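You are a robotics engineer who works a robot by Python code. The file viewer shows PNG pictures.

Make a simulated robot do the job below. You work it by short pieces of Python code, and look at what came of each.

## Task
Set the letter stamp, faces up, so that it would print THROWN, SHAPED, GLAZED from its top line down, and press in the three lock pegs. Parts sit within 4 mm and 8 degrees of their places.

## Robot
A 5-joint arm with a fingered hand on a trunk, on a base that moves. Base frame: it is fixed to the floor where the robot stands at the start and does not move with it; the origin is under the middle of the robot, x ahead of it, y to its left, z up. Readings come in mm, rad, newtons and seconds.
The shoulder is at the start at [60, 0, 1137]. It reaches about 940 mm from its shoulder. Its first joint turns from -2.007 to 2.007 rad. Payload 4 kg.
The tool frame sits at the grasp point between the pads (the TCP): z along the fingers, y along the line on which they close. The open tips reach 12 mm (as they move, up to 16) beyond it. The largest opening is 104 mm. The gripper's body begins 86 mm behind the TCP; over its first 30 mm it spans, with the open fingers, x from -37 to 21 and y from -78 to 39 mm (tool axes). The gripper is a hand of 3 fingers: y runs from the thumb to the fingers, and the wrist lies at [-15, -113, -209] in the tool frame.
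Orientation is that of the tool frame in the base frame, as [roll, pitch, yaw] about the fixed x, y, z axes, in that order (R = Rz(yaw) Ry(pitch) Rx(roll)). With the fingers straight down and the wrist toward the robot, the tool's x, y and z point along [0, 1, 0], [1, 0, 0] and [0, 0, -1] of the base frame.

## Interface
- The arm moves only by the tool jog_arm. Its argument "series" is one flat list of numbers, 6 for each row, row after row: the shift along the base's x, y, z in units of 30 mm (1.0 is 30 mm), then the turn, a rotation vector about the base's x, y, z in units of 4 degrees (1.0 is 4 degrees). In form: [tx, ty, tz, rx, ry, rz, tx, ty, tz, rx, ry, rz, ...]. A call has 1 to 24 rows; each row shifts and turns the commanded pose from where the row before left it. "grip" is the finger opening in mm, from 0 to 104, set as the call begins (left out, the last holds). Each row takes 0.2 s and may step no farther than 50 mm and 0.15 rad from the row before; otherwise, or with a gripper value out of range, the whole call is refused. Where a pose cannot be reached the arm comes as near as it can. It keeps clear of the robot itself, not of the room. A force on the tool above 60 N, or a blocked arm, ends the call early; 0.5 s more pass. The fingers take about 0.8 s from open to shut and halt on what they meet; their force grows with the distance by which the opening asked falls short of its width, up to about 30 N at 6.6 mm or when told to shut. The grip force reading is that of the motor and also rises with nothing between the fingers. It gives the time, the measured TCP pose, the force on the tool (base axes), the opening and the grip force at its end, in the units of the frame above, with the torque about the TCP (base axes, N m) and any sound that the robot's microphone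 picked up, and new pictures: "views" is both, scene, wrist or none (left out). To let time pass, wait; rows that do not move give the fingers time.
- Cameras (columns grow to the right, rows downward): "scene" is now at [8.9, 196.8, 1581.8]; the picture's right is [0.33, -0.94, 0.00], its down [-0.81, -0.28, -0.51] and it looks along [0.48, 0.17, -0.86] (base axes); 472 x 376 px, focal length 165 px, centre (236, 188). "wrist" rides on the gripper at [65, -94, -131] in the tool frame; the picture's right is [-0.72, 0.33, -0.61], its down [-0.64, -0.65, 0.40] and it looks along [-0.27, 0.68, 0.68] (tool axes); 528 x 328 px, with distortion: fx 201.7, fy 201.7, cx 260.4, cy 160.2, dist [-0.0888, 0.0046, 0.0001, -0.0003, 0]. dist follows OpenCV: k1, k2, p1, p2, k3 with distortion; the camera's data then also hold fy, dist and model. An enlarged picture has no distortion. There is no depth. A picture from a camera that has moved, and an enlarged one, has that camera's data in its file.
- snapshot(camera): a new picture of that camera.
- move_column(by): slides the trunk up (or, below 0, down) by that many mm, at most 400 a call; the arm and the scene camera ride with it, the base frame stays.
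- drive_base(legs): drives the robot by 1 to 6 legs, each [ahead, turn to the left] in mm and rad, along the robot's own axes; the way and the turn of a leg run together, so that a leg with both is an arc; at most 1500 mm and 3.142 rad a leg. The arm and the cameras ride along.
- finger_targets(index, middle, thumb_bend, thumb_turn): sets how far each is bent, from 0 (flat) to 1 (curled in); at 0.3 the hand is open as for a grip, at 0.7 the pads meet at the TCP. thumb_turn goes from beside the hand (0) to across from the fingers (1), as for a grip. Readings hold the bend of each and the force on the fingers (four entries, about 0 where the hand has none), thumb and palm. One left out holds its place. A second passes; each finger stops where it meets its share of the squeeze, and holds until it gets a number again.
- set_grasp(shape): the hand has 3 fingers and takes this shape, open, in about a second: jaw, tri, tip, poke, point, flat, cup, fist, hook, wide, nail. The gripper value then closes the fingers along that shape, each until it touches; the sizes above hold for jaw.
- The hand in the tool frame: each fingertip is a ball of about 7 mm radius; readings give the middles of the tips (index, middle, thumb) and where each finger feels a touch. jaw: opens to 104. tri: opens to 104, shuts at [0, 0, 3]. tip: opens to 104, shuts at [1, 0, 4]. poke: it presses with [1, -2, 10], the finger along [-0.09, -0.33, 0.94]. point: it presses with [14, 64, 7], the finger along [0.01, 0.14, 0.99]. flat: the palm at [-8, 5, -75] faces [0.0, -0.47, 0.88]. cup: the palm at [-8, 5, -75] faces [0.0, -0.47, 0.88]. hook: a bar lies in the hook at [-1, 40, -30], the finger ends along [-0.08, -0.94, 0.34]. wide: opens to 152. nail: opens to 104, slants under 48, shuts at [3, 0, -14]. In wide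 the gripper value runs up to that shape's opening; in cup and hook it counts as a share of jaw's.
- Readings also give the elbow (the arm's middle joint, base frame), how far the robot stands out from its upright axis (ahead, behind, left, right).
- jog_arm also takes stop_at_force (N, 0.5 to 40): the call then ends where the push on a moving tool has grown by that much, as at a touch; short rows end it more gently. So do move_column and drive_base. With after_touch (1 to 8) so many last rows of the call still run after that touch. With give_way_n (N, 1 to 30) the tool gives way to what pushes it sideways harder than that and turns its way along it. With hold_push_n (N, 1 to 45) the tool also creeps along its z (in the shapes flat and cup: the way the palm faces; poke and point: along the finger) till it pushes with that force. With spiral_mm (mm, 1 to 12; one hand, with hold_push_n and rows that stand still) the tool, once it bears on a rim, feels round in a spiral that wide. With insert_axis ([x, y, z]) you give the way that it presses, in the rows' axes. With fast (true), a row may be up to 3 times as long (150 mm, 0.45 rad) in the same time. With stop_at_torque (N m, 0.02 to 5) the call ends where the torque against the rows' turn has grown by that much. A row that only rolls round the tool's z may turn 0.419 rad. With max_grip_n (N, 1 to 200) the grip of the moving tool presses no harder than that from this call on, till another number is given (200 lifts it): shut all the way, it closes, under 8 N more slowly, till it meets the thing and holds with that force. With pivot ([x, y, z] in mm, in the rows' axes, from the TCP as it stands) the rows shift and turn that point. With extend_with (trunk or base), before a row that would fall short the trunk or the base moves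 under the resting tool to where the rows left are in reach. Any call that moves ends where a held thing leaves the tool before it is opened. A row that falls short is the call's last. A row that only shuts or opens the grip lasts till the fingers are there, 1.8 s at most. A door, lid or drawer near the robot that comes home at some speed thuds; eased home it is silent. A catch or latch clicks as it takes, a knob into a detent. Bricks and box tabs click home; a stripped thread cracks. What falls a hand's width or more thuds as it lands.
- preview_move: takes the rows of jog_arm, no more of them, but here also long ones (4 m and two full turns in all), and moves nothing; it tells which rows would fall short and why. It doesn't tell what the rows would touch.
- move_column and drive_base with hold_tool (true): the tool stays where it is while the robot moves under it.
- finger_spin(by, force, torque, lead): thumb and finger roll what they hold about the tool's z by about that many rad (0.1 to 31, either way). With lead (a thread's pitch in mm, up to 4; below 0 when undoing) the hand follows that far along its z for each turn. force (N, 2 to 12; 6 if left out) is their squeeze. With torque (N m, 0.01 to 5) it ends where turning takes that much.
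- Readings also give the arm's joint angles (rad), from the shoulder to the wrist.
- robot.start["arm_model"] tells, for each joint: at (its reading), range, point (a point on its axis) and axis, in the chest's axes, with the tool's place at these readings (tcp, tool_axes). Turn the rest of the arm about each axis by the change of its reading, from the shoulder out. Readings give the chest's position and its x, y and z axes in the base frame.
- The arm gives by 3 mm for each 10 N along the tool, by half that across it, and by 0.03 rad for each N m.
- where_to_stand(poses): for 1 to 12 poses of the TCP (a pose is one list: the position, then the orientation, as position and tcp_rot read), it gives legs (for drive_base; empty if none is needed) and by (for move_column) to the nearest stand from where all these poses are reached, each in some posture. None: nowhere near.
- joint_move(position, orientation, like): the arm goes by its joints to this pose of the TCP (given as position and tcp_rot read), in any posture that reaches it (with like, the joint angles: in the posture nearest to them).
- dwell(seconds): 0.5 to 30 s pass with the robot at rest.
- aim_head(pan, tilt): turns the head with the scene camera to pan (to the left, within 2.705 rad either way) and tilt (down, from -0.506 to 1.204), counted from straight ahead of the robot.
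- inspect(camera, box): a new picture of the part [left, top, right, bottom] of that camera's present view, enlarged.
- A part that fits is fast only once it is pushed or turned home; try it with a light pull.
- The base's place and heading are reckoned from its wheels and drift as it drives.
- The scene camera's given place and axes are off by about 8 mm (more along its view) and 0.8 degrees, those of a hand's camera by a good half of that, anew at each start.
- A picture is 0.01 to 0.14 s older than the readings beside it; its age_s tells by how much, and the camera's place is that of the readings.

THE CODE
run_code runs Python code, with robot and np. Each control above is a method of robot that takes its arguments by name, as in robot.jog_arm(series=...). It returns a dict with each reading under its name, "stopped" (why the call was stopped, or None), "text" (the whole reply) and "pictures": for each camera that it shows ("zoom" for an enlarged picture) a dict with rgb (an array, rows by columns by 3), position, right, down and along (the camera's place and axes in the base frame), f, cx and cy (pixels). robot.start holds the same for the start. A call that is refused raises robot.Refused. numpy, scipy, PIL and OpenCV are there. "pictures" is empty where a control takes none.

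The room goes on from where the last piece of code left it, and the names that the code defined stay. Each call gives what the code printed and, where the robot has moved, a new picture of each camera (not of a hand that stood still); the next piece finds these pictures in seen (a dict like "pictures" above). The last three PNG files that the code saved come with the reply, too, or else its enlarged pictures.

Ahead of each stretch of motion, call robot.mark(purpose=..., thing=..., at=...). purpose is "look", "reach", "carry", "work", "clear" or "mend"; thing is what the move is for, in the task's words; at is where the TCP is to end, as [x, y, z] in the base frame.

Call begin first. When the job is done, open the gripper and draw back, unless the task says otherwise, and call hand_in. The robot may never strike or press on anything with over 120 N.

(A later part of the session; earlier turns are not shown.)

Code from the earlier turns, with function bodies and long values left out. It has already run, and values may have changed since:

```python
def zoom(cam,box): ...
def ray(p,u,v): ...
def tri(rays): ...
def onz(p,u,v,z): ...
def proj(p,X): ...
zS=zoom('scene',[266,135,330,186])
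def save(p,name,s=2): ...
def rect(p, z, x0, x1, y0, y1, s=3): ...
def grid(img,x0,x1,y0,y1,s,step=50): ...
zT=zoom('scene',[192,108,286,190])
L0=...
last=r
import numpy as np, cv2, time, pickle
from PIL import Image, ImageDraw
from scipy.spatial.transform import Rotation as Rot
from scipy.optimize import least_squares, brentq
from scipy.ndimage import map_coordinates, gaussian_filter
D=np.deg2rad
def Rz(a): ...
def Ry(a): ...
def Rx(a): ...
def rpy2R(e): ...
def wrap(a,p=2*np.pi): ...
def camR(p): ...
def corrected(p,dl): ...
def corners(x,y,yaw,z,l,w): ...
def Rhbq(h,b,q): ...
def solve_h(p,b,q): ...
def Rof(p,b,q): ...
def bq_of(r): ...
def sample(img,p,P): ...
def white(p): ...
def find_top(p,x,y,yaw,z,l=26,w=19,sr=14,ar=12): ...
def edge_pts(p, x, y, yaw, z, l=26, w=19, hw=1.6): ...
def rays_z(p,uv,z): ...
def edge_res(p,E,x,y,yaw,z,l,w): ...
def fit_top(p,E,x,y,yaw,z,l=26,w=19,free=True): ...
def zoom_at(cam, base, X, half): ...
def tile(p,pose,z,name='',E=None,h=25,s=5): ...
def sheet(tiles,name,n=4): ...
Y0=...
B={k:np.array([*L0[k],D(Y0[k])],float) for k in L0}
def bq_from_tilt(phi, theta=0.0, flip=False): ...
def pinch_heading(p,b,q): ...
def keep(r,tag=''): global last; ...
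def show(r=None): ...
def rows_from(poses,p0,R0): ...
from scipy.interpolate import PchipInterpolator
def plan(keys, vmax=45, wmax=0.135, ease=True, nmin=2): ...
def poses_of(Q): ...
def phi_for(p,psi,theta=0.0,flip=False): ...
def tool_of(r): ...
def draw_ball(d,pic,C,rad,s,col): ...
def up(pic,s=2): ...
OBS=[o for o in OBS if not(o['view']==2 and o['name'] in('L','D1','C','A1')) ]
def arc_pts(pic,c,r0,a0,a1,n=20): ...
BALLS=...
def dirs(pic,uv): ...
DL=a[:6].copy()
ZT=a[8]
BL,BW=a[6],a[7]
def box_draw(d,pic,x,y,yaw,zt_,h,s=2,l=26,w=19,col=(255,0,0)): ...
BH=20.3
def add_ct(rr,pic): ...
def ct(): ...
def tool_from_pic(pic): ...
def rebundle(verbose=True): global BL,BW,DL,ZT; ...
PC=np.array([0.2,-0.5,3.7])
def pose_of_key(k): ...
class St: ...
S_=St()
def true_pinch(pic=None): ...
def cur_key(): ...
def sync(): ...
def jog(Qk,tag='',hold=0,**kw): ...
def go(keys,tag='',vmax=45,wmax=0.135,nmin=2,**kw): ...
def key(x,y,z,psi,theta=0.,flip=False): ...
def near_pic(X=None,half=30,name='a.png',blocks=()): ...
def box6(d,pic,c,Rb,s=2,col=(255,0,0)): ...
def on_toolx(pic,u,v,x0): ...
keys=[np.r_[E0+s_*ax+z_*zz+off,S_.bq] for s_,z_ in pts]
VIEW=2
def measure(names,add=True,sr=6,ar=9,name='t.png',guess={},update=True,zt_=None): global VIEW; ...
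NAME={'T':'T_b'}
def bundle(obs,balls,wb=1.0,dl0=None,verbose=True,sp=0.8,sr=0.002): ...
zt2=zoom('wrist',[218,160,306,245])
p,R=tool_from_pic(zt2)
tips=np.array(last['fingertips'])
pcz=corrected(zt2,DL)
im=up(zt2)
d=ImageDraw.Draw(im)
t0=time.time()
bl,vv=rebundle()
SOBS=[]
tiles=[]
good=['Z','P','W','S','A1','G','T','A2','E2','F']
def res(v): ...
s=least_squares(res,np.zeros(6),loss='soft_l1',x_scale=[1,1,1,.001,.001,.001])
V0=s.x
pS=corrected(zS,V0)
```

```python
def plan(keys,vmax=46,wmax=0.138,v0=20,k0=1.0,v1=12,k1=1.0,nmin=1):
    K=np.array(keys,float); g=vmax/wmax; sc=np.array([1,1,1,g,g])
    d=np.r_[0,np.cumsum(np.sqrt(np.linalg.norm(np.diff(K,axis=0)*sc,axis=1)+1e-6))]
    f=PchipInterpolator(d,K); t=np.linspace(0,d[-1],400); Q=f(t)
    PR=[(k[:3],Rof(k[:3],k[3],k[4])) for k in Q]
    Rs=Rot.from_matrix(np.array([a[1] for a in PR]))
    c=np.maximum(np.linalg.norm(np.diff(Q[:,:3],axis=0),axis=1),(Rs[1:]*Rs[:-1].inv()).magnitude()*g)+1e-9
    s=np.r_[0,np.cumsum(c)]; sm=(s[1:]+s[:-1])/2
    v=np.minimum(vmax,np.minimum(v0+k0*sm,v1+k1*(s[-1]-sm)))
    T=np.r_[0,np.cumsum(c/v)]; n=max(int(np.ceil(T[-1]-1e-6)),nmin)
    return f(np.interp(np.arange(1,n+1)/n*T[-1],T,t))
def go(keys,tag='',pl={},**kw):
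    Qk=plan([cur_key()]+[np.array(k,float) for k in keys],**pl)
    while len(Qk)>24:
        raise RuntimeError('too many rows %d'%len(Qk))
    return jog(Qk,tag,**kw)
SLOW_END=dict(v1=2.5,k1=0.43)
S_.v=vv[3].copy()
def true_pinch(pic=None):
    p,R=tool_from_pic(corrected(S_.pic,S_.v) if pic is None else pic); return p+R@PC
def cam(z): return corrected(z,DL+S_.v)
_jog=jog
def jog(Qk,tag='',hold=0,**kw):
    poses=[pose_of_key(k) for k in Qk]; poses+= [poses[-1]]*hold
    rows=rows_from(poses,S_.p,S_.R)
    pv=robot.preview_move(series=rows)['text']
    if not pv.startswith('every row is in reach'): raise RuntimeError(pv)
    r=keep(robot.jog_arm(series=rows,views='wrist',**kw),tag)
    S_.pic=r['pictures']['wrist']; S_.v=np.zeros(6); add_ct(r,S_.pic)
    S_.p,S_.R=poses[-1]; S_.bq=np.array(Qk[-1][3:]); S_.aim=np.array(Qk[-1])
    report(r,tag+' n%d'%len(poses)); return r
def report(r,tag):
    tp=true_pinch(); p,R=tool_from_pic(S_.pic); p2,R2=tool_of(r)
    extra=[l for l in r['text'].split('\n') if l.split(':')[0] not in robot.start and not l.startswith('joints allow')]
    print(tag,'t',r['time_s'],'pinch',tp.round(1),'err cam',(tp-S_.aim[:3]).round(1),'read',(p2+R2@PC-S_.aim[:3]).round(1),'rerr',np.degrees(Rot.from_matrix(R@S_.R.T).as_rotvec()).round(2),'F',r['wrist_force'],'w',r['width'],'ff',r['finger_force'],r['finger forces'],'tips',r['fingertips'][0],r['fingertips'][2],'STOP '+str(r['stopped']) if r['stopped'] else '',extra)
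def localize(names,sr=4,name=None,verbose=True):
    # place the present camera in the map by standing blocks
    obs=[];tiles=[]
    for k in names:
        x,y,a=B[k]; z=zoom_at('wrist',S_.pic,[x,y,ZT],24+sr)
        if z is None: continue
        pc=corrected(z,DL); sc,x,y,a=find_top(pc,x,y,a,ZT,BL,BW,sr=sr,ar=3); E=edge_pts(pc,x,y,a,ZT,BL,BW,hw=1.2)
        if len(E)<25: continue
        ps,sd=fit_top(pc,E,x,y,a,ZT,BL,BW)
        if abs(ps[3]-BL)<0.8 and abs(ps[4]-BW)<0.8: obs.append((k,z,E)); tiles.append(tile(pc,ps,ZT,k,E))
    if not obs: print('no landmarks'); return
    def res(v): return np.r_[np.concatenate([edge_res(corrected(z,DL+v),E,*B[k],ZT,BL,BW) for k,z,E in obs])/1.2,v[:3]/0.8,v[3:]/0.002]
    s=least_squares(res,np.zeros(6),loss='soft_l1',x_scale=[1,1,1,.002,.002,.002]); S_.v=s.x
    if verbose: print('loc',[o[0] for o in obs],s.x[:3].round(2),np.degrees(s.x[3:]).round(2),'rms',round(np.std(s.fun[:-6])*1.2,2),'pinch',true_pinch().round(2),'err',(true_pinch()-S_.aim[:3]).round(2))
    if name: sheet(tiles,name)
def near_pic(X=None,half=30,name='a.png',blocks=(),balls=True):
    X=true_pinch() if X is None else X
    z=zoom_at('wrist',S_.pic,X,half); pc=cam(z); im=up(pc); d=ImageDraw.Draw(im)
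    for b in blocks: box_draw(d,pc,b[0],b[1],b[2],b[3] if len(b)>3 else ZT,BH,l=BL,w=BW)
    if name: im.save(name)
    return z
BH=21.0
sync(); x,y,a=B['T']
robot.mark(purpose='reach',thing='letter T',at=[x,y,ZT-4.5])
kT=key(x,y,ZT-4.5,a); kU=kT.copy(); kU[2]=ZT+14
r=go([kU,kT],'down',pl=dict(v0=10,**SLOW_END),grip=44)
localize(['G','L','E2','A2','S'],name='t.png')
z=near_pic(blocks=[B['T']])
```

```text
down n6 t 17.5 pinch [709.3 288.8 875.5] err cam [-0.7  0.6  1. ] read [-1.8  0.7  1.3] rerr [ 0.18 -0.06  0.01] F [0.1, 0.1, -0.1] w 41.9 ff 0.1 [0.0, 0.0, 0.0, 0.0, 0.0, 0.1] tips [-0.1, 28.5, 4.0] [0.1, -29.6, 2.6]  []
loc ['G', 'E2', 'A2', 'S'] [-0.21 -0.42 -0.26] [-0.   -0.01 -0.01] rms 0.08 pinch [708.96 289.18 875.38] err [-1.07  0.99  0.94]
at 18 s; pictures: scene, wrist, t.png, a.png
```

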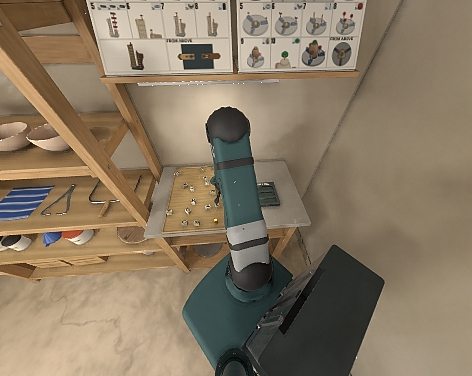

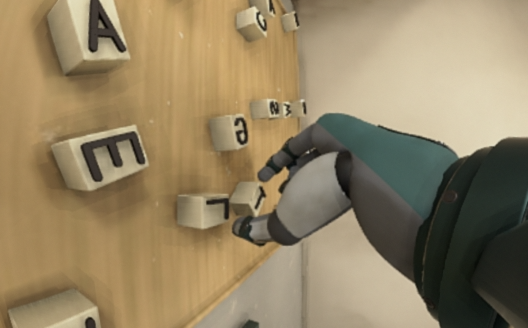

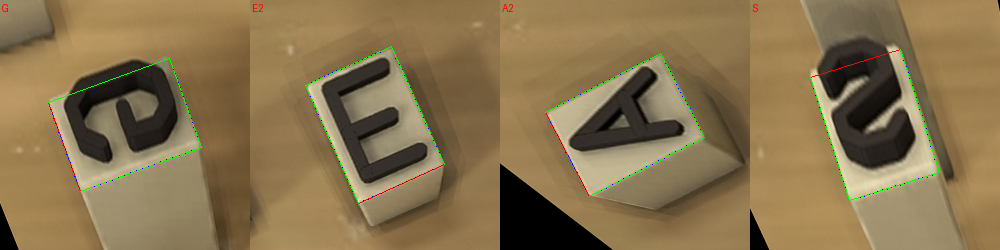

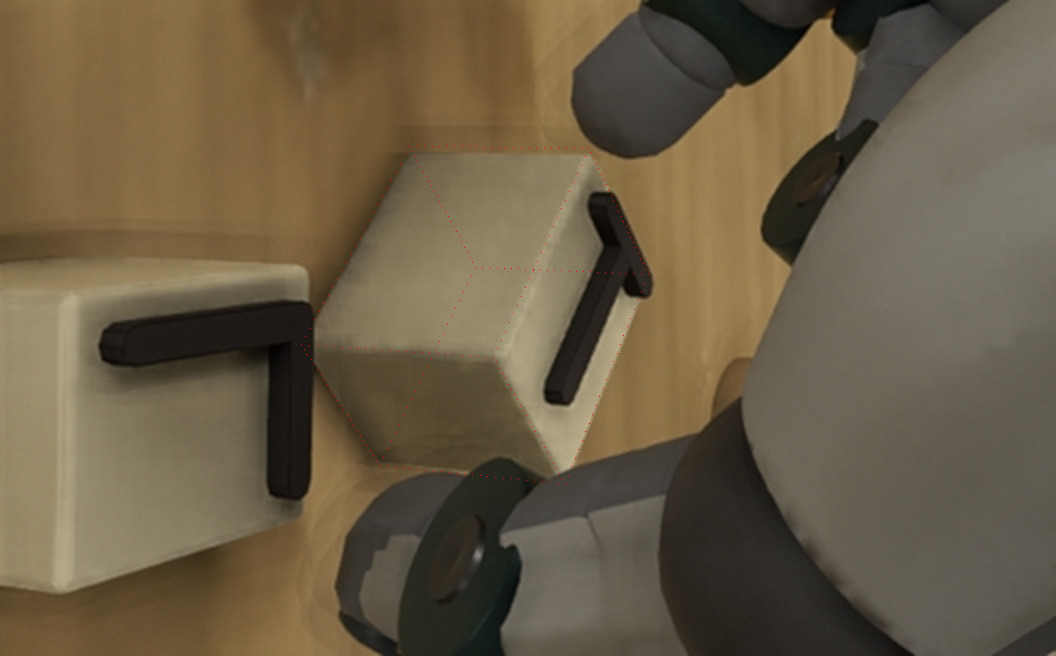

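```python
sync()
r=jog([kT],'close',hold=3,grip=0,max_grip_n=3)
print(r['text'])
localize(['G','E2','A2','S'])
z=near_pic(blocks=[B['T']])
```

```text
close n4 t 18.8 pinch [709.8 288.5 874.9] err cam [-0.2  0.3  0.5] read [-0.4  0.8 -0.1] rerr [-0.03  0.05 -0.07] F [0.5, 0.2, 0.8] w 22.3 ff 2.9 [2.9, 0.0, 0.0, 0.1, 3.0, 0.1] tips [0.8, 17.2, 3.6] [0.7, -20.5, 3.4]  ['mean force: [-0.19, -0.17, 0.21]', 'touch: [[-0.1, 11.7, 4.6], -, [0.4, -14.4, 2.8]]']
time_s: 18.8
position: [708.8, 290.5, 877.7]
tcp_rot: [-3.141, 0.511, 2.366]
wrist_force: [0.5, 0.2, 0.8]
mean force: [-0.19, -0.17, 0.21]
moment: [0.01, 0.02, 0.01]
width: 22.3
finger_force: 2.9
shape: tip
bend: [0.62, 0.94, 0.61, 1.0]
finger forces: [2.9, 0.0, 0.0, 0.1, 3.0, 0.1]
fingertips: [[0.8, 17.2, 3.6], [-8.9, -4.0, -49.7], [0.7, -20.5, 3.4]]
touch: [[-0.1, 11.7, 4.6], -, [0.4, -14.4, 2.8]]
joint angles: [0.522, 0.606, 0.0, 2.232, 0.0, -0.497, -0.747]
elbow: [427.4, 239.2, 1393.5]
joints allow a turn about the tool's z of: [0.0, 0.0]
trunk travel left (down, up): [-650.0, 340.0]
robot x, y, heading: [165.3, 152.4, 0.743]
stands out: [537.0, 286.0, 326.0, 326.0]
chest position: [164.6, 151.3, 1136.5]
chest axes: [[0.7374, 0.6754, -0.0001], [-0.6754, 0.7374, 0.0], [0.0001, 0.0, 1.0]]
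head pan, tilt: [-0.771, 0.848]
loc ['G', 'E2', 'A2', 'S'] [-0.68  0.27  0.09] [ 0.02  0.06 -0.03] rms 0.09 pinch [709.7  288.3  874.45] err [-0.34  0.11  0.02]
at 19 s; pictures: scene, wrist, a.png
```

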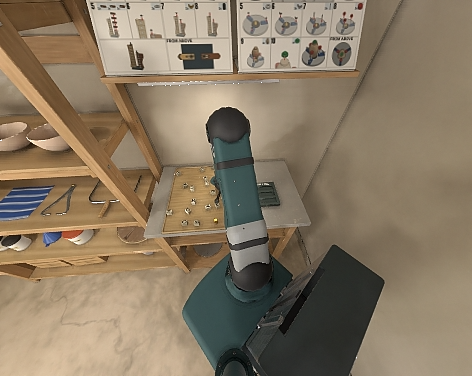

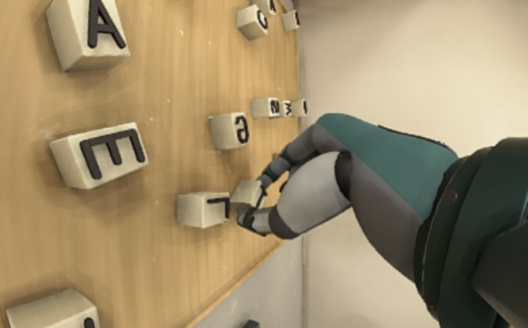

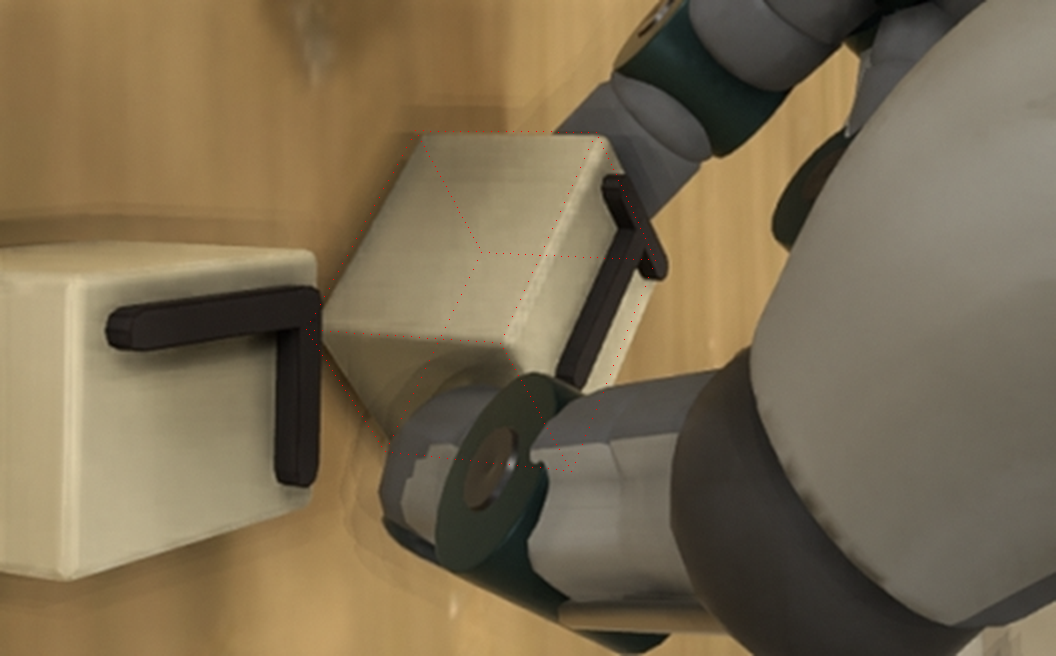

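```python
PC=np.array([0.4,-1.4,3.6])
ST=dict(o=np.array([706.8,-2.8]),yaw=D(2.7),zw=869.,zf=863.,pitch=44.0)   # o: middle of top groove at the stop wall
def slot(row,s):
    c,sn=np.cos(ST['yaw']),np.sin(ST['yaw']); u=-ST['pitch']*row
    return np.array([ST['o'][0]+u*c-s*sn,ST['o'][1]+u*sn+s*c])
P0=slot(0,9.8); f2=phi_for([*P0,880],ST['yaw']); print(P0,np.degrees(f2))
k0=cur_key(); k1=np.r_[k0[:2],k0[2]-0.5,bq_from_tilt(f2)]
print(np.degrees(pinch_heading(k1[:3],*k1[3:])))
robot.mark(purpose='work',thing='turn letter T on the tray',at=list(k1[:3]))
r=go([k1],'pivot',pl=dict(vmax=20,wmax=0.06,v0=12,v1=8))
localize(['G','E2','A2','S'])
def pinch_yaw():
    y=tool_from_pic(S_.pic)[1][:,1]; return np.arctan2(y[1],y[0])
tp=true_pinch()
z=near_pic(blocks=[[tp[0],tp[1],pinch_yaw()]])
```

```text
[706.33835678   6.98912077] 18.25780023030678
34.01004170633113
pivot n6 t 20.4 pinch [709.  287.8 874.7] err cam [-0.3  0.1  0.8] read [-0.4 -1.1  0.2] rerr [-0.11 -0.23 -0.1 ] F [0.2, 0.4, 0.5] w 23.0 ff 3.4 [3.2, 0.0, 0.0, 0.1, 3.4, 0.0] tips [0.8, 17.2, 3.6] [-0.7, -19.1, 2.6]  ['touch: [[-0.7, 12.2, 4.2], -, [-0.4, -13.7, 3.4]]']
loc ['G', 'E2', 'A2', 'S'] [0.39 0.6  0.96] [ 0.03 -0.04 -0.05] rms 0.23 pinch [709.89 287.22 874.3 ] err [ 0.64 -0.49  0.37]
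at 20 s; pictures: scene, wrist, a.png
```

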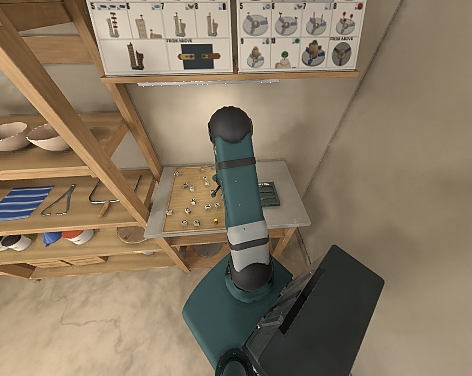

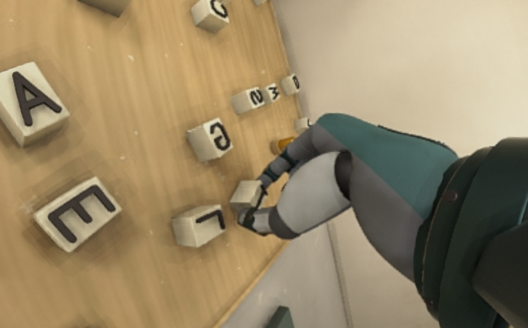

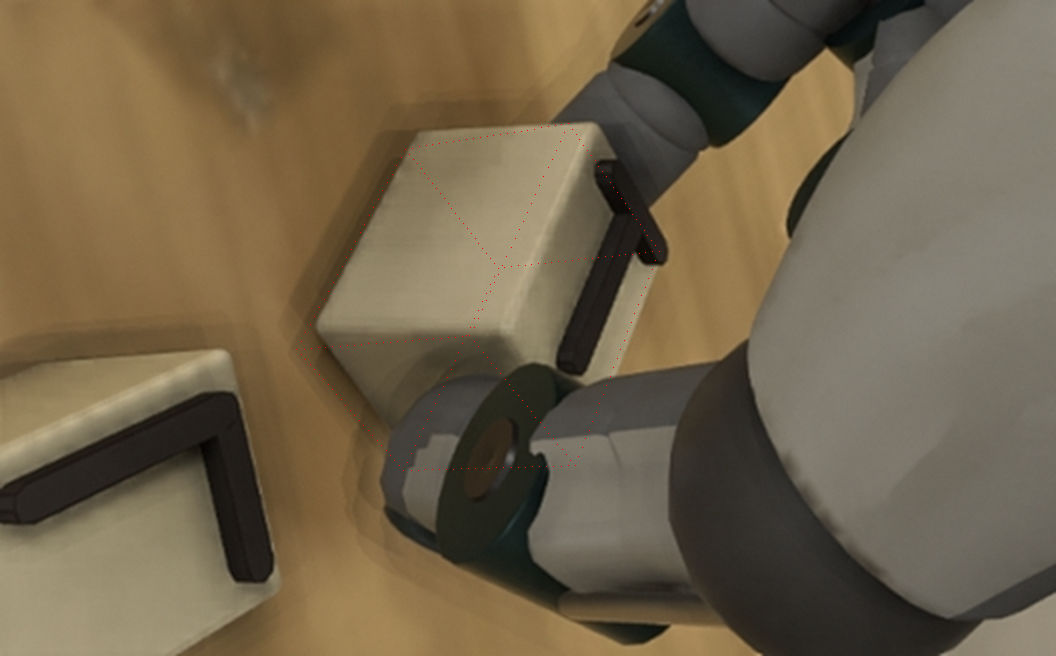

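```python
SGN=np.array([[i,j,k] for k in(1,-1) for i,j in((1,1),(1,-1),(-1,-1),(-1,1))],float)
EDG=[(0,1,(0,1),(2,1)),(1,2,(1,-1),(2,1)),(2,3,(0,-1),(2,1)),(3,0,(1,1),(2,1)),
     (4,5,(0,1),(2,-1)),(5,6,(1,-1),(2,-1)),(6,7,(0,-1),(2,-1)),(7,4,(1,1),(2,-1)),
     (0,4,(0,1),(1,1)),(1,5,(0,1),(1,-1)),(2,6,(0,-1),(1,-1)),(3,7,(0,-1),(1,1))]
def fit6(pc,c,Rb,dims=None,iters=(14,8,5,3),prior=(3.,0.2),freeh=False):
    dims=np.array([BL,BW,BH]) if dims is None else np.array(dims,float)
    im=pc['rgb'].astype(float); ims=[gaussian_filter(im[...,i],0.9) for i in range(3)]
    c0,R0=np.array(c,float),Rb; a=np.r_[np.zeros(6),dims[2]]; o=np.array(pc['position'])
    def geo(a):
        dd=np.r_[dims[:2],a[6]]; R=Rot.from_rotvec(a[3:6]).as_matrix()@R0
        return c0+a[:3],R,(SGN*dd/2+[0,0,(dims[2]-a[6])/2])@R.T+c0+a[:3]
    pxmm=pc['f']/np.linalg.norm(c0-o)
    for hw in iters:
        c,R,C=geo(a); ol=R.T@(o-c); M=[]; hwp=max(hw*pxmm/7,2.5)
        for ei,(i,j,f1,f2) in enumerate(EDG):
            v1=ol[f1[0]]*f1[1]>dims[f1[0]]/2+2; v2=ol[f2[0]]*f2[1]>dims[f2[0]]/2+2
            if not(v1 or v2): continue
            A,Bq=proj(pc,C[i]),proj(pc,C[j]); t=(Bq-A)/np.linalg.norm(Bq-A); n=np.array([-t[1],t[0]])
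            if n@((A+Bq)/2-proj(pc,c))<0: n=-n
            ts=np.linspace(.12,.88,14); s=np.arange(-hwp-5,hwp+5.01,0.25)
            P=A+(Bq-A)*ts[:,None,None]+s[None,:,None]*n
            V=np.stack([map_coordinates(ch,[P[...,1],P[...,0]],order=1,mode='nearest') for ch in ims],-1)
            for q in range(len(ts)):
                v=V[q]; lum=v.mean(1)
                if v1 and v2:
                    g=np.abs(lum[8:]-lum[:-8]); ss=s[4:-4]; ok=(np.minimum(lum[8:],lum[:-8])>70)&(np.abs(ss)<=hwp)
                    ok&=np.array([lum[max(k-8,0):k+17].min()>65 for k in range(len(ss))]); thr=6
                else:
                    dv=v[8:]-v[:-8]; ch=v[:,2]-0.55*v[:,0]
                    g=np.abs(dv.mean(1))*0.6+np.clip(-(ch[8:]-ch[:-8]),0,None)*1.5; ss=s[4:-4]
                    inn=v[np.clip(np.arange(len(ss))-6,0,None)]
                    ok=(np.abs(ss)<=hwp)&(inn.mean(1)>75)&(inn[:,2]/inn[:,0]<0.93)&(inn[:,2]/inn[:,0]>0.55); thr=8
                g=g*ok
                k=(g*np.exp(-0.5*(ss/(1.2*hwp))**2)).argmax()
                if g[k]<thr: continue
                lo,hi=max(k-5,0),k+6; ww=np.clip(g[lo:hi]-0.5*g[k],0,None); s0=(ww*ss[lo:hi]).sum()/ww.sum()
                M.append((ei,*(A+(Bq-A)*ts[q]+s0*n),0.5 if(v1 and v2) else 1.))
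        M=np.array(M); e=M[:,0].astype(int); I=np.array([EDG[k][0] for k in e]); J=np.array([EDG[k][1] for k in e])
        def res(a):
            U=proj(pc,geo(a)[2]); A,Bq=U[I],U[J]; t=(Bq-A)/np.linalg.norm(Bq-A,axis=1)[:,None]; dd=M[:,1:3]-A
            return np.r_[(t[:,0]*dd[:,1]-t[:,1]*dd[:,0])*M[:,3]/pxmm/0.12,a[:3]/prior[0],a[3:6]/prior[1],(a[6]-dims[2])/(2 if freeh else 0.01)]
        s=least_squares(res,a,loss='cauchy',f_scale=max(hw/4,1.)); a=s.x
    c,R,C=geo(a); inl=np.abs(s.fun[:len(M)])<2.5
    return dict(c=c,R=R,C=C,M=M,inl=inl,h=a[6],rms=np.sqrt(np.mean(s.fun[:len(M)][inl]**2))*0.12)
def draw6(pc,f,name=None,im=None,col=(255,0,0)):
    im=im or up(pc); d=ImageDraw.Draw(im); U=(proj(pc,f['C'])+.5)*2
    for i,j,_,_ in EDG:
        for t in np.linspace(0,1,25): d.point(tuple(U[i]*(1-t)+U[j]*t),fill=col)
    for m,ok in zip(f['M'],f['inl']):
        u,v=(m[1:3]+.5)*2; d.ellipse([u-1.5,v-1.5,u+1.5,v+1.5],fill=(0,255,0) if ok else (0,0,255))
    if name: im.save(name)
    return im
def desc(f):
    e=np.degrees(Rot.from_matrix(f['R']).as_euler('xyz')); top=f['c']+f['R'][:,2]*BH/2
    return 'top %s roll %.1f pitch %.1f yaw %.1f h %.1f inl %d/%d rms %.2f'%(top.round(2),*e,f['h'],f['inl'].sum(),len(f['inl']),f['rms'])
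pc=cam(z)
f=fit6(pc,[tp[0],tp[1],ZT-BH/2+1],Rz(pinch_yaw())@Rx(D(9)),freeh=True); print(desc(f)); draw6(pc,f,'a.png')
p,R=tool_from_pic(corrected(S_.pic,S_.v)); print('pinch in block axes',(f['R'].T@(p+R@PC-f['c'])).round(2),np.degrees(pinch_yaw()))
for nm in('G','L'):
    zz=zoom_at('wrist',S_.pic,[*B[nm][:2],ZT-8],28); pz=cam(zz); g=fit6(pz,[*B[nm][:2],ZT-BH/2],Rz(B[nm][2]),freeh=True); print(nm,desc(g)); draw6(pz,g,nm+'.png')
```

```text
top [715.22 286.06 877.52] roll 8.3 pitch -0.1 yaw 35.2 h 21.8 inl 78/78 rms 0.08
pinch in block axes [-3.69  3.51  6.74] 34.0461848352876
G top [679.19 342.88 879.92] roll -4.0 pitch 1.0 yaw 109.0 h 22.3 inl 91/96 rms 0.08
L top [654.36 285.92 877.88] roll 0.4 pitch 1.6 yaw 179.4 h 21.9 inl 114/116 rms 0.09
at 20 s; pictures: a.png, G.png, L.png
```

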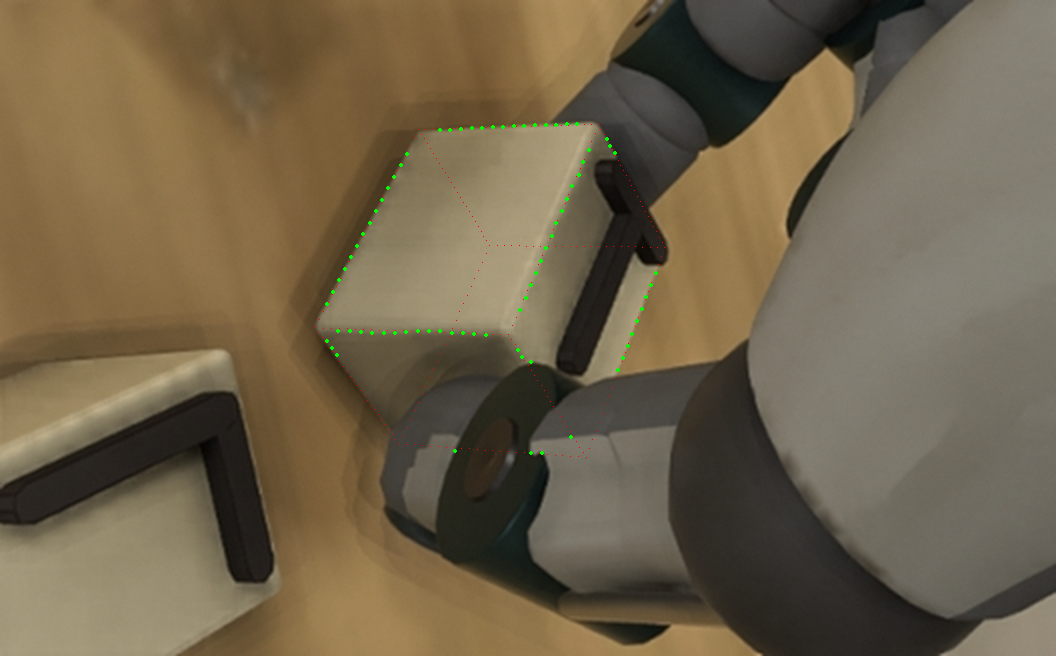

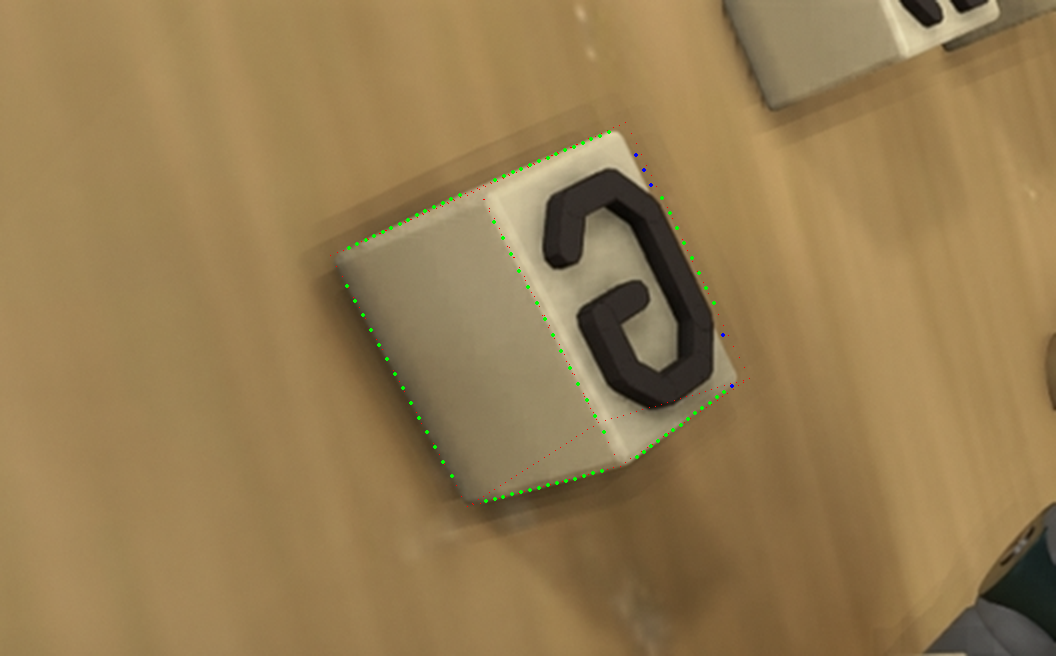

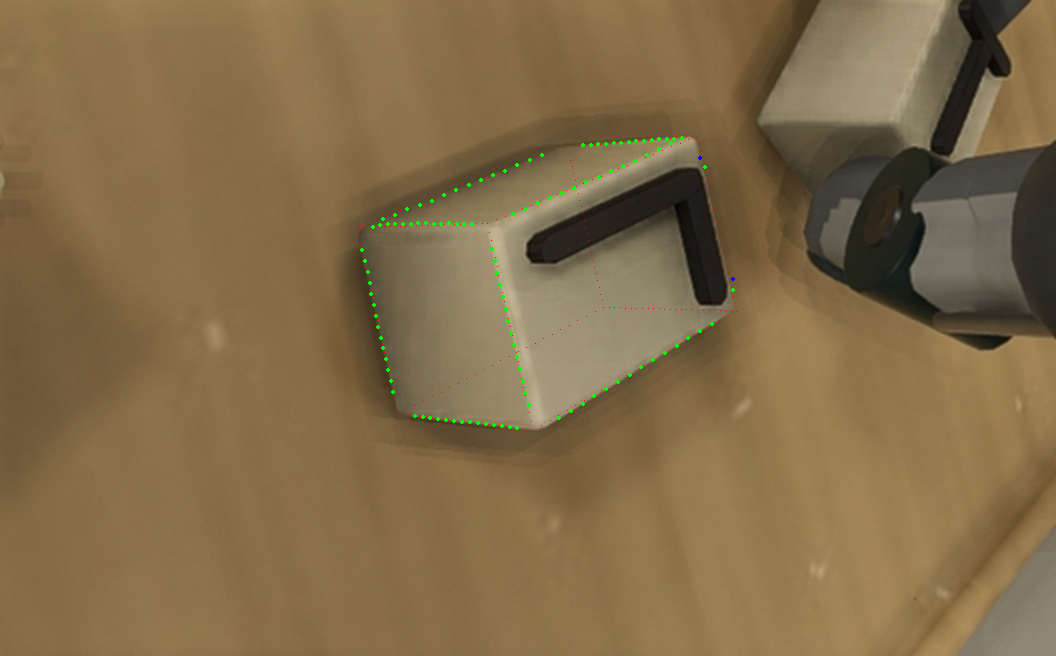

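```python
BH=22.0
def fit6(pc,c,Rb,iters=(14,8,5,3),prior=(3.,0.2),cons=None,rr=0.8,dims=(26.,19.,22.)):
    dims=np.array(dims)
    im=pc['rgb'].astype(float); ims=[gaussian_filter(im[...,i],0.9) for i in range(3)]
    c0,R0=np.array(c,float),Rb; a=np.zeros(6); o=np.array(pc['position'])
    def geo(a,ins=0):
        R=Rot.from_rotvec(a[3:6]).as_matrix()@R0
        return c0+a[:3],R,(SGN*(dims/2-ins))@R.T+c0+a[:3]
    for hw in iters:
        c,R,C=geo(a,rr); ol=R.T@(o-c); M=[]
        pxmm=np.linalg.norm(proj(pc,c+np.array(pc['down']))-proj(pc,c)); hwp=max(hw*pxmm/7,2.5)
        for ei,(i,j,f1,f2) in enumerate(EDG):
            m1=(ol[f1[0]]*f1[1]-dims[f1[0]]/2)/np.linalg.norm(ol); m2=(ol[f2[0]]*f2[1]-dims[f2[0]]/2)/np.linalg.norm(ol)
            v1,v2=m1>0,m2>0
            if not(v1 or v2): continue
            if v1 and v2 and min(m1,m2)<0.12: continue
            A,Bq=proj(pc,C[i]),proj(pc,C[j]); t=(Bq-A)/np.linalg.norm(Bq-A); n=np.array([-t[1],t[0]])
            if n@((A+Bq)/2-proj(pc,c))<0: n=-n
            e3=(C[j]-C[i])/np.linalg.norm(C[j]-C[i]); mid=(C[i]+C[j])/2; n3=np.cross(e3,mid-o); n3/=np.linalg.norm(n3)
            if n3@(mid-c)<0: n3=-n3
            if v1 and v2: off=rr*(R[:,f1[0]]*f1[1]+R[:,f2[0]]*f2[1])/np.sqrt(2)
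            else: off=rr*n3
            A,Bq=proj(pc,C[i]+off),proj(pc,C[j]+off)
            ts=np.linspace(.1,.9,14); s=np.arange(-hwp-5,hwp+5.01,0.25)
            P=A+(Bq-A)*ts[:,None,None]+s[None,:,None]*n
            V=np.stack([map_coordinates(ch,[P[...,1],P[...,0]],order=1,mode='nearest') for ch in ims],-1)
            for q in range(len(ts)):
                v=V[q]; lum=v.mean(1); ss=s[4:-4]; ii=np.arange(len(ss))
                if v1 and v2:
                    g=np.abs(lum[8:]-lum[:-8]); ok=(np.abs(ss)<=hwp)
                    iv=(lum>60)&(v[:,2]/v[:,0]<0.92)
                    ok&=np.array([iv[max(k-8,0):k+17].all() for k in ii]); thr=6
                else:
                    dv=v[8:]-v[:-8]; ch=v[:,2]-0.55*v[:,0]
                    g=np.abs(dv.mean(1))*0.6+np.clip(-(ch[8:]-ch[:-8]),0,None)*1.5
                    inn=v[np.clip(ii-5,0,None)]; outp=v[np.clip(ii+13,0,len(s)-1)]
                    ok=(np.abs(ss)<=hwp)&(inn.mean(1)>70)&(inn[:,2]/inn[:,0]<0.92)&(inn[:,2]/inn[:,0]>0.56); thr=8
                    if f2==(2,1): ok&=~((outp.mean(1)<52)&(outp[:,0]>outp[:,1]-2))
                g=g*ok
                k=(g*np.exp(-0.5*(ss/(1.2*hwp))**2)).argmax()
                if g[k]<thr or k<2 or k>len(g)-3 or g[k-2]==0 or g[k+2]==0: continue
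                lo,hi=max(k-5,0),k+6; ww=np.clip(g[lo:hi]-0.5*g[k],0,None); s0=(ww*ss[lo:hi]).sum()/ww.sum()
                M.append((ei,*(A+(Bq-A)*ts[q]+s0*n),0.3 if(v1 and v2) else 1.,*off))
        M=np.array(M); e=M[:,0].astype(int); I=np.array([EDG[k][0] for k in e]); J=np.array([EDG[k][1] for k in e])
        def res(a):
            c,R,C=geo(a,rr); A,Bq=proj(pc,C[I]+M[:,4:]),proj(pc,C[J]+M[:,4:]); t=(Bq-A)/np.linalg.norm(Bq-A,axis=1)[:,None]; dd=M[:,1:3]-A
            return np.r_[(t[:,0]*dd[:,1]-t[:,1]*dd[:,0])*M[:,3]/pxmm/0.12,a[:3]/prior[0],a[3:6]/prior[1]]
        fs=max(hw/4,1.)
        def res2(a):
            r_=res(a); n_=len(M); r_[:n_]=np.sign(r_[:n_])*fs*np.sqrt(np.log1p((r_[:n_]/fs)**2))
            return r_ if cons is None else np.r_[r_,cons(*geo(a)[:2])]
        a=least_squares(res2,a).x
    c,R,C=geo(a); rs=res(a)[:len(M)]; inl=np.abs(rs)<2.5
    return dict(c=c,R=R,C=C,M=M,inl=inl,h=dims[2],rms=np.sqrt(np.mean(rs[inl]**2))*0.12)
def held(name='a.png',init=None,constrain=True,half=30):
    p,R=tool_from_pic(corrected(S_.pic,S_.v)); tp=p+R@PC
    z=zoom_at('wrist',S_.pic,tp-[0,0,6],half); pc=cam(z)
    tch=last.get('touch'); yc=(last['fingertips'][0][1]+last['fingertips'][2][1])/2
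    if init is None:
        y=R[:,1]; R0=Rz(np.arctan2(y[1],y[0])); c0=tp-[0,0,BH/2-4.5]
    else: c0,R0=p+R@init[0],R@init[1]
    cons=(lambda c,Rb:[((R.T@(c-p))[1]-yc)/0.12]) if constrain else None
    f=fit6(pc,c0,R0,cons=cons)
    f['tool']=(R.T@(f['c']-p),R.T@f['R']); f['pin']=f['R'].T@(tp-f['c'])
    print('held',desc(f),'| pinch in block',f['pin'].round(2),'pinch yaw %.1f'%np.degrees(np.arctan2(R[1,1],R[0,1])))
    if name: draw6(pc,f,name)
    return f
f=held(None,init=(R.T@(f['c']-p),R.T@f['R'])); f=held(None,init=f['tool'],constrain=False)
for nm in('G','L'):
    zz=zoom_at('wrist',S_.pic,[*B[nm][:2],ZT-8],28); pz=cam(zz); g=fit6(pz,[*B[nm][:2],ZT-BH/2],Rz(B[nm][2])); print(nm,desc(g),B[nm])
k2=cur_key(); k2[2]-=1.0
r=jog([k2,k2],'settle',hold=2,grip=0,max_grip_n=1)
localize(['G','E2','A2','S'])
f=held(init=f['tool'])
```

```text
held top [710.79 287.04 881.24] roll 7.3 pitch 0.5 yaw 34.4 h 22.0 inl 59/68 rms 0.03 | pinch in block [-0.59 -0.23  4.03] pinch yaw 34.1
held top [713.34 286.57 879.04] roll 7.9 pitch -0.1 yaw 35.1 h 22.0 inl 69/69 rms 0.05 | pinch in block [-2.46  1.84  5.96] pinch yaw 34.1
G top [680.37 342.82 878.6 ] roll -2.0 pitch -0.3 yaw 110.3 h 22.0 inl 87/87 rms 0.03 [679.62637124 342.77394452   1.92404528]
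L top [653.74 286.1  878.74] roll 0.3 pitch 1.2 yaw 179.7 h 22.0 inl 112/112 rms 0.07 [653.55540444 286.12960498   3.14612857]
settle n4 t 21.5 pinch [709.6 286.4 874. ] err cam [ 0.4 -1.3  1. ] read [-0.5 -1.1  0.7] rerr [-0.03 -0.22 -0.01] F [-0.7, 0.0, 0.7] w 23.2 ff 1.0 [1.8, 0.0, 0.1, 0.0, 1.7, 0.0] tips [0.8, 17.2, 3.6] [0.3, -20.3, 3.7]  ['mean force: [-0.42, 0.28, 1.97]', 'touch: [[0.3, 12.5, 4.1], -, [0.4, -14.2, 3.3]]']
loc ['G', 'E2', 'A2', 'S'] [-0.31 -0.61  0.34] [ 0.06 -0.05 -0.01] rms 0.22 pinch [709.79 287.22 873.54] err [ 0.54 -0.49  0.62]
held top [709.47 287.57 881.94] roll 5.8 pitch 0.3 yaw 34.1 h 22.0 inl 60/61 rms 0.02 | pinch in block [ 0.11 -1.32  2.7 ] pinch yaw 34.2
at 22 s; pictures: scene, wrist, a.png
```

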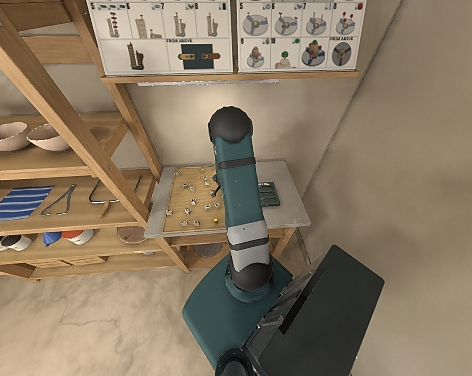

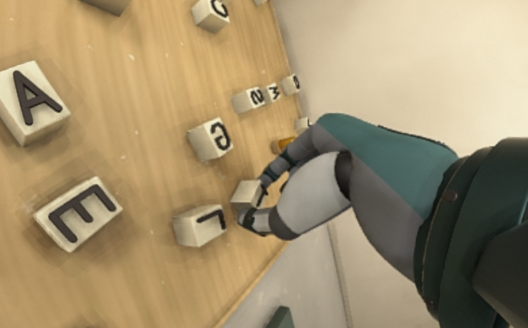

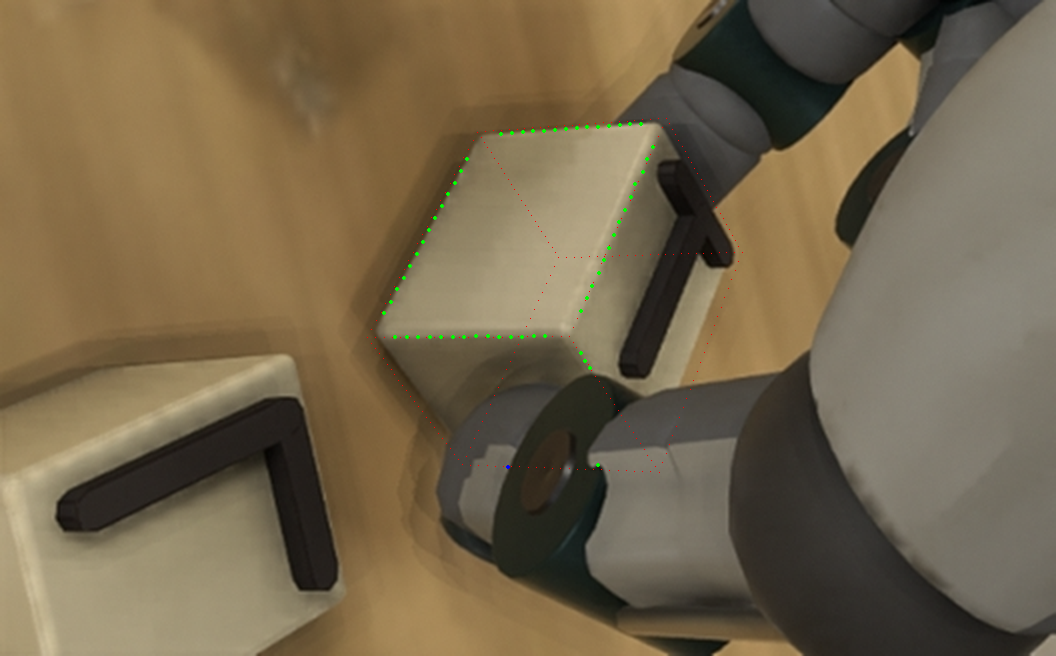

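```python
a=pinch_yaw(); left=np.array([-np.sin(a),np.cos(a),0])
k3=cur_key(); k3[:3]+=2.2*left+[0,0,-0.2]
r=jog([k3],'flat',hold=2)
localize(['G','E2','A2','S'])
f=held(init=f['tool'],constrain=False)
```

```text
flat n3 t 22.2 pinch [708.4 288.1 871.7] err cam [ 0.4 -1.4 -1. ] read [ 1.2 -1.2  0.4] rerr [ 0.05 -0.23 -0.14] F [-0.1, -0.1, 1.7] w 22.9 ff 0.4 [1.7, 0.0, 0.1, 0.1, 1.6, 0.0] tips [0.8, 17.2, 3.6] [0.3, -20.3, 3.7]  ['mean force: [0.47, -0.27, 1.21]', 'touch: [[-0.4, 12.4, 3.3], -, [-0.6, -14.4, 3.3]]']
loc ['G', 'E2', 'A2', 'S'] [ 1.19 -1.01 -0.1 ] [ 0.04 -0.01  0.02] rms 0.27 pinch [709.06 288.97 872.91] err [ 1.05 -0.55  0.19]
held top [712.46 288.98 877.88] roll 1.2 pitch 0.0 yaw 34.9 h 22.0 inl 70/72 rms 0.06 | pinch in block [-2.79  1.83  5.99] pinch yaw 34.3
at 22 s; pictures: scene, wrist, a.png
```

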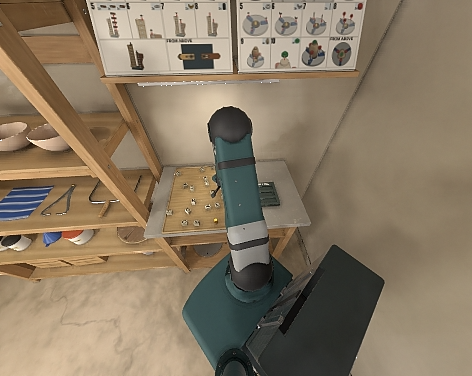

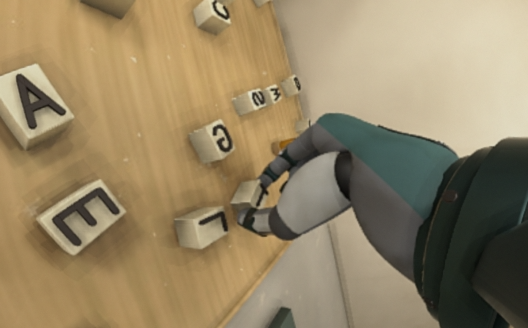

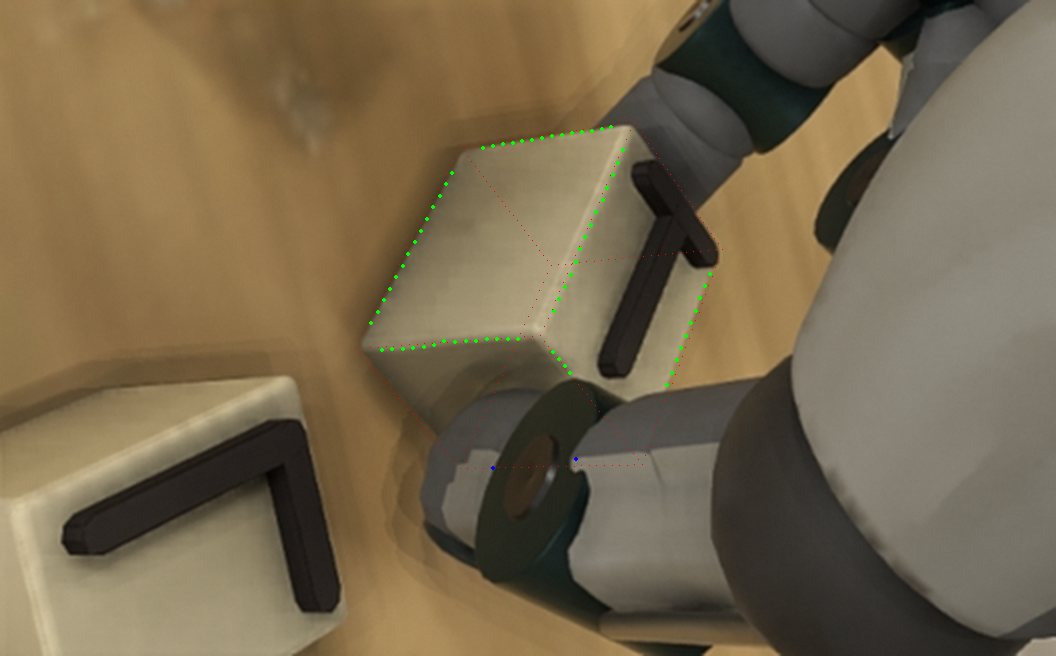

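```python
S_v=S_.v.copy()
m=measure(['G','L','E2','A2','S','W'],sr=4,ar=3,update=False,name='t.png')
HELD=[dict(view=VIEW,pic=S_.pic,cv=camR(cam(S_.pic)).T@(f['c']-cam(S_.pic)['position']),yc=-1.0,dz=-11.2)]
HT=f['tool']
sync()
k0=cur_key(); bq=S_.bq.copy()
P0=slot(0,11.5)
robot.mark(purpose='carry',thing='letter T',at=[*P0,880])
keys=[np.r_[k0[:2],k0[2]+22,bq],np.r_[k0[0],k0[1]-45,920,bq],np.r_[P0[0],P0[1]+40,918,bq],np.r_[P0,901,bq]]
r=go(keys,'carry',pl=dict(v0=2,k0=1.0,v1=5,k1=0.6),grip=0,max_grip_n=4)
f=held('b.png',init=HT,constrain=False)
zz=zoom_at('wrist',S_.pic,[665,60,869],110); save(zz,'a.png')
```

```text
G 31.7 [677.71 341.84] 109.7 moved [-1.91 -0.94] -0.5 [25.82 18.85] 56 0.11 
L 26.1 [651.84 285.84] 180.5 moved [-1.72 -0.29] 0.2 [25.77 18.57] 53 0.09 
E2 45.0 [589.6  314.21] -156.1 moved [-1.26 -0.58] -0.1 [26.19 19.48] 66 0.06 DOUBT
A2 44.9 [578.75 361.8 ] 117.3 moved [-0.52 -1.54] -0.2 [25.46 18.46] 66 0.03 
S 35.3 [741.07 380.2 ] 17.7 moved [-2.58 -1.61] 0.1 [25.87 18.6 ] 51 0.02 
W 39.7 [783.46 392.55] -157.7 moved [-3.34 -1.54] -0.5 [26.55 18.77] 56 0.11 DOUBT
carry n12 t 25.1 pinch [705.5   7.4 900.8] err cam [-0.7 -1.3 -0.2] read [ 0.6 -0.6 -1. ] rerr [-0.07  0.06 -0.05] F [0.4, 0.0, 0.1] w 20.5 ff 3.7 [3.9, 0.0, 0.0, 0.1, 3.9, 0.0] tips [1.3, 17.3, 3.7] [-0.2, -20.1, 3.0]  ['touch: [[0.3, 12.7, 3.6], -, [0.1, -13.5, 2.4]]']
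held top [708.19   5.79 905.53] roll 4.8 pitch 1.1 yaw 4.5 h 22.0 inl 79/80 rms 0.07 | pinch in block [-2.45  1.41  6.06] pinch yaw 3.0
Traceback (most recent call last):
  File "code32", line 13, in <module>
    zz=zoom_at('wrist',S_.pic,[665,60,869],110); save(zz,'a.png')
  File "code9", line 110, in zoom_at
    return zoom(cam,[float(u-hw),float(v-hh),float(u+hw),float(v+hh)])
  File "code2", line 5, in zoom
    r=robot.inspect(camera=cam,box=box); return r['pictures']['zoom']
Refused: -9.197387907779216 is not a number from 0 to 528
at 25 s; pictures: scene, wrist, t.png, b.png
```

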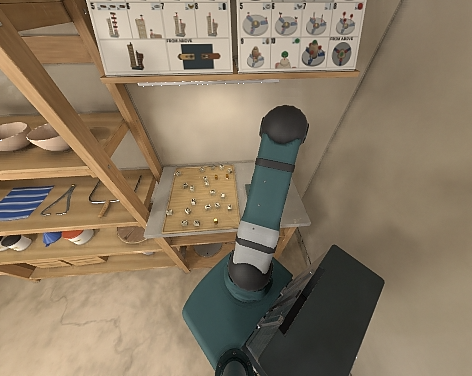

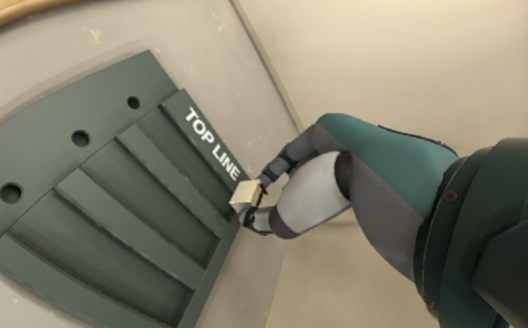

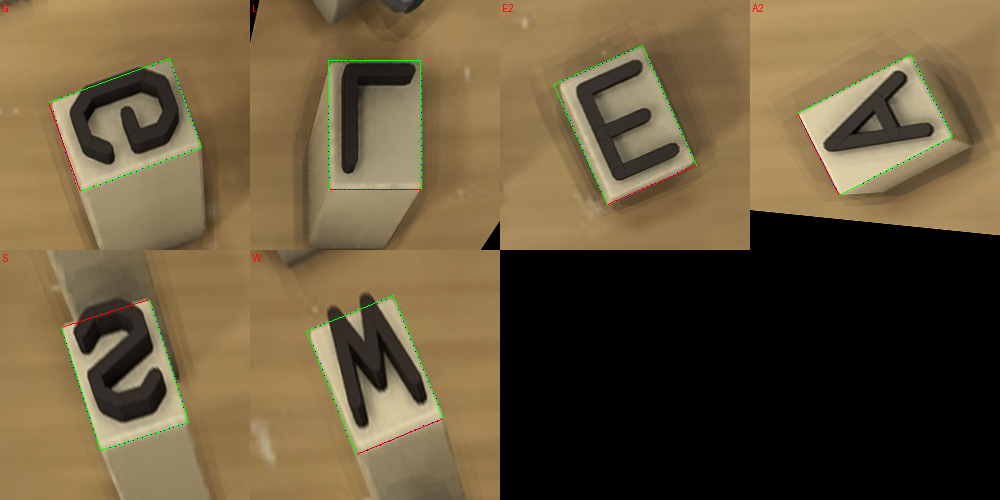

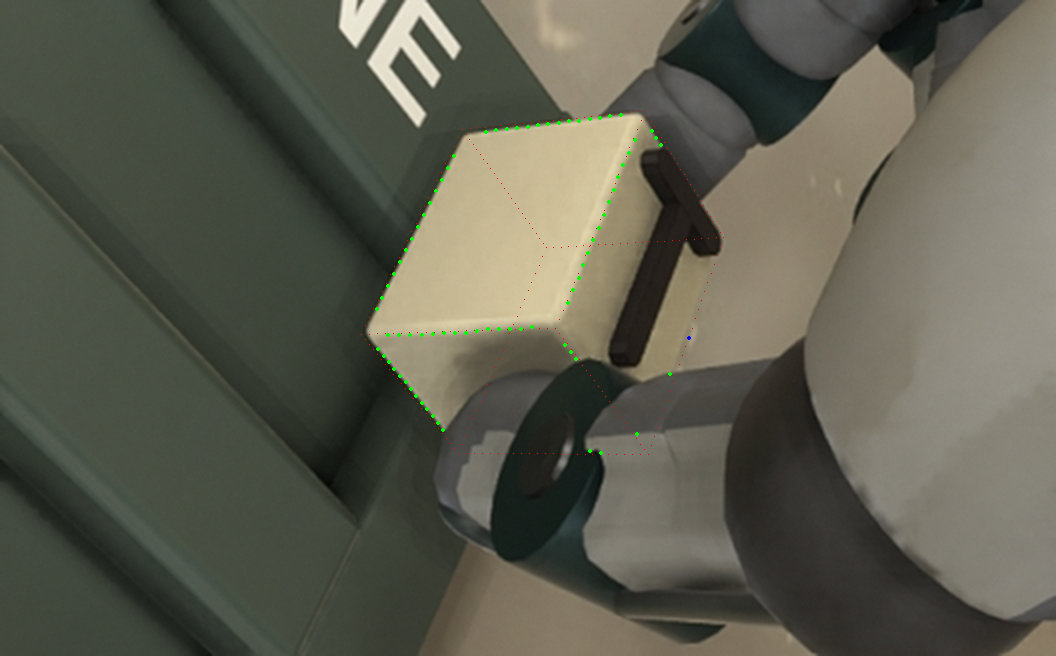

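```python
def zoom_at(cam_,base,X,half):
    u,v=proj(base,X); H,W=base['rgb'].shape[:2]
    dep=(np.array(X)-base['position'])@base['along']
    if dep<10 or not(-5<u<W+5 and -5<v<H+5): return None
    rr=np.hypot((u-base['cx'])/base['f'],(v-base['cy'])/base['f'])
    if rr>1.55 or np.linalg.norm(np.array(X)-base['position'])/dep>2.2: return None
    hh=min(max(half*base['f']/dep*np.sqrt(1+0.3*rr*rr),H/12.),H/2-0.01); hw=hh*W/H
    u=np.clip(u,hw,W-hw); v=np.clip(v,hh,H-hh)
    return zoom(cam_,[max(float(u-hw),0),max(float(v-hh),0),min(float(u+hw),W),min(float(v+hh),H)])
def mosaic(pics,z,x0,x1,y0,y1,s):
    xs=np.arange(x1,x0,-1/s); ys=np.arange(y1,y0,-1/s); Xg,Yg=np.meshgrid(xs,ys,indexing='ij')
    P=np.stack([Xg,Yg,np.full_like(Xg,z)],-1); out=np.zeros(Xg.shape+(3,),np.uint8)
    for p in sorted(pics,key=lambda p:p['f']):
        uv=proj(p,P).astype(np.float32); H,W=p['rgb'].shape[:2]
        m=(uv[...,0]>1)&(uv[...,0]<W-2)&(uv[...,1]>1)&(uv[...,1]<H-2)&((P-p['position'])@p['along']>0)
        out[m]=cv2.remap(p['rgb'],uv[...,0],uv[...,1],cv2.INTER_CUBIC)[m]
    return out
boxes=[[0,40,200,164],[0,150,200,274],[110,40,270,140],[110,125,270,225],[100,210,290,328],[0,110,100,230]]
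SP1=[zoom('wrist',b) for b in boxes]
def boost(im,g=2.2): return np.clip(im.astype(float)*g-40,0,255).astype(np.uint8)
grid(boost(mosaic([cam(p) for p in SP1],869,570,770,-40,170,5)),570,770,-40,170,5,step=10).save('stamp.png')
Image.fromarray(boost(np.array(up(SP1[3])))).save('a.png'); Image.fromarray(boost(np.array(up(SP1[0])))).save('b.png')
```

```text
at 25 s; pictures: stamp.png, a.png, b.png
```

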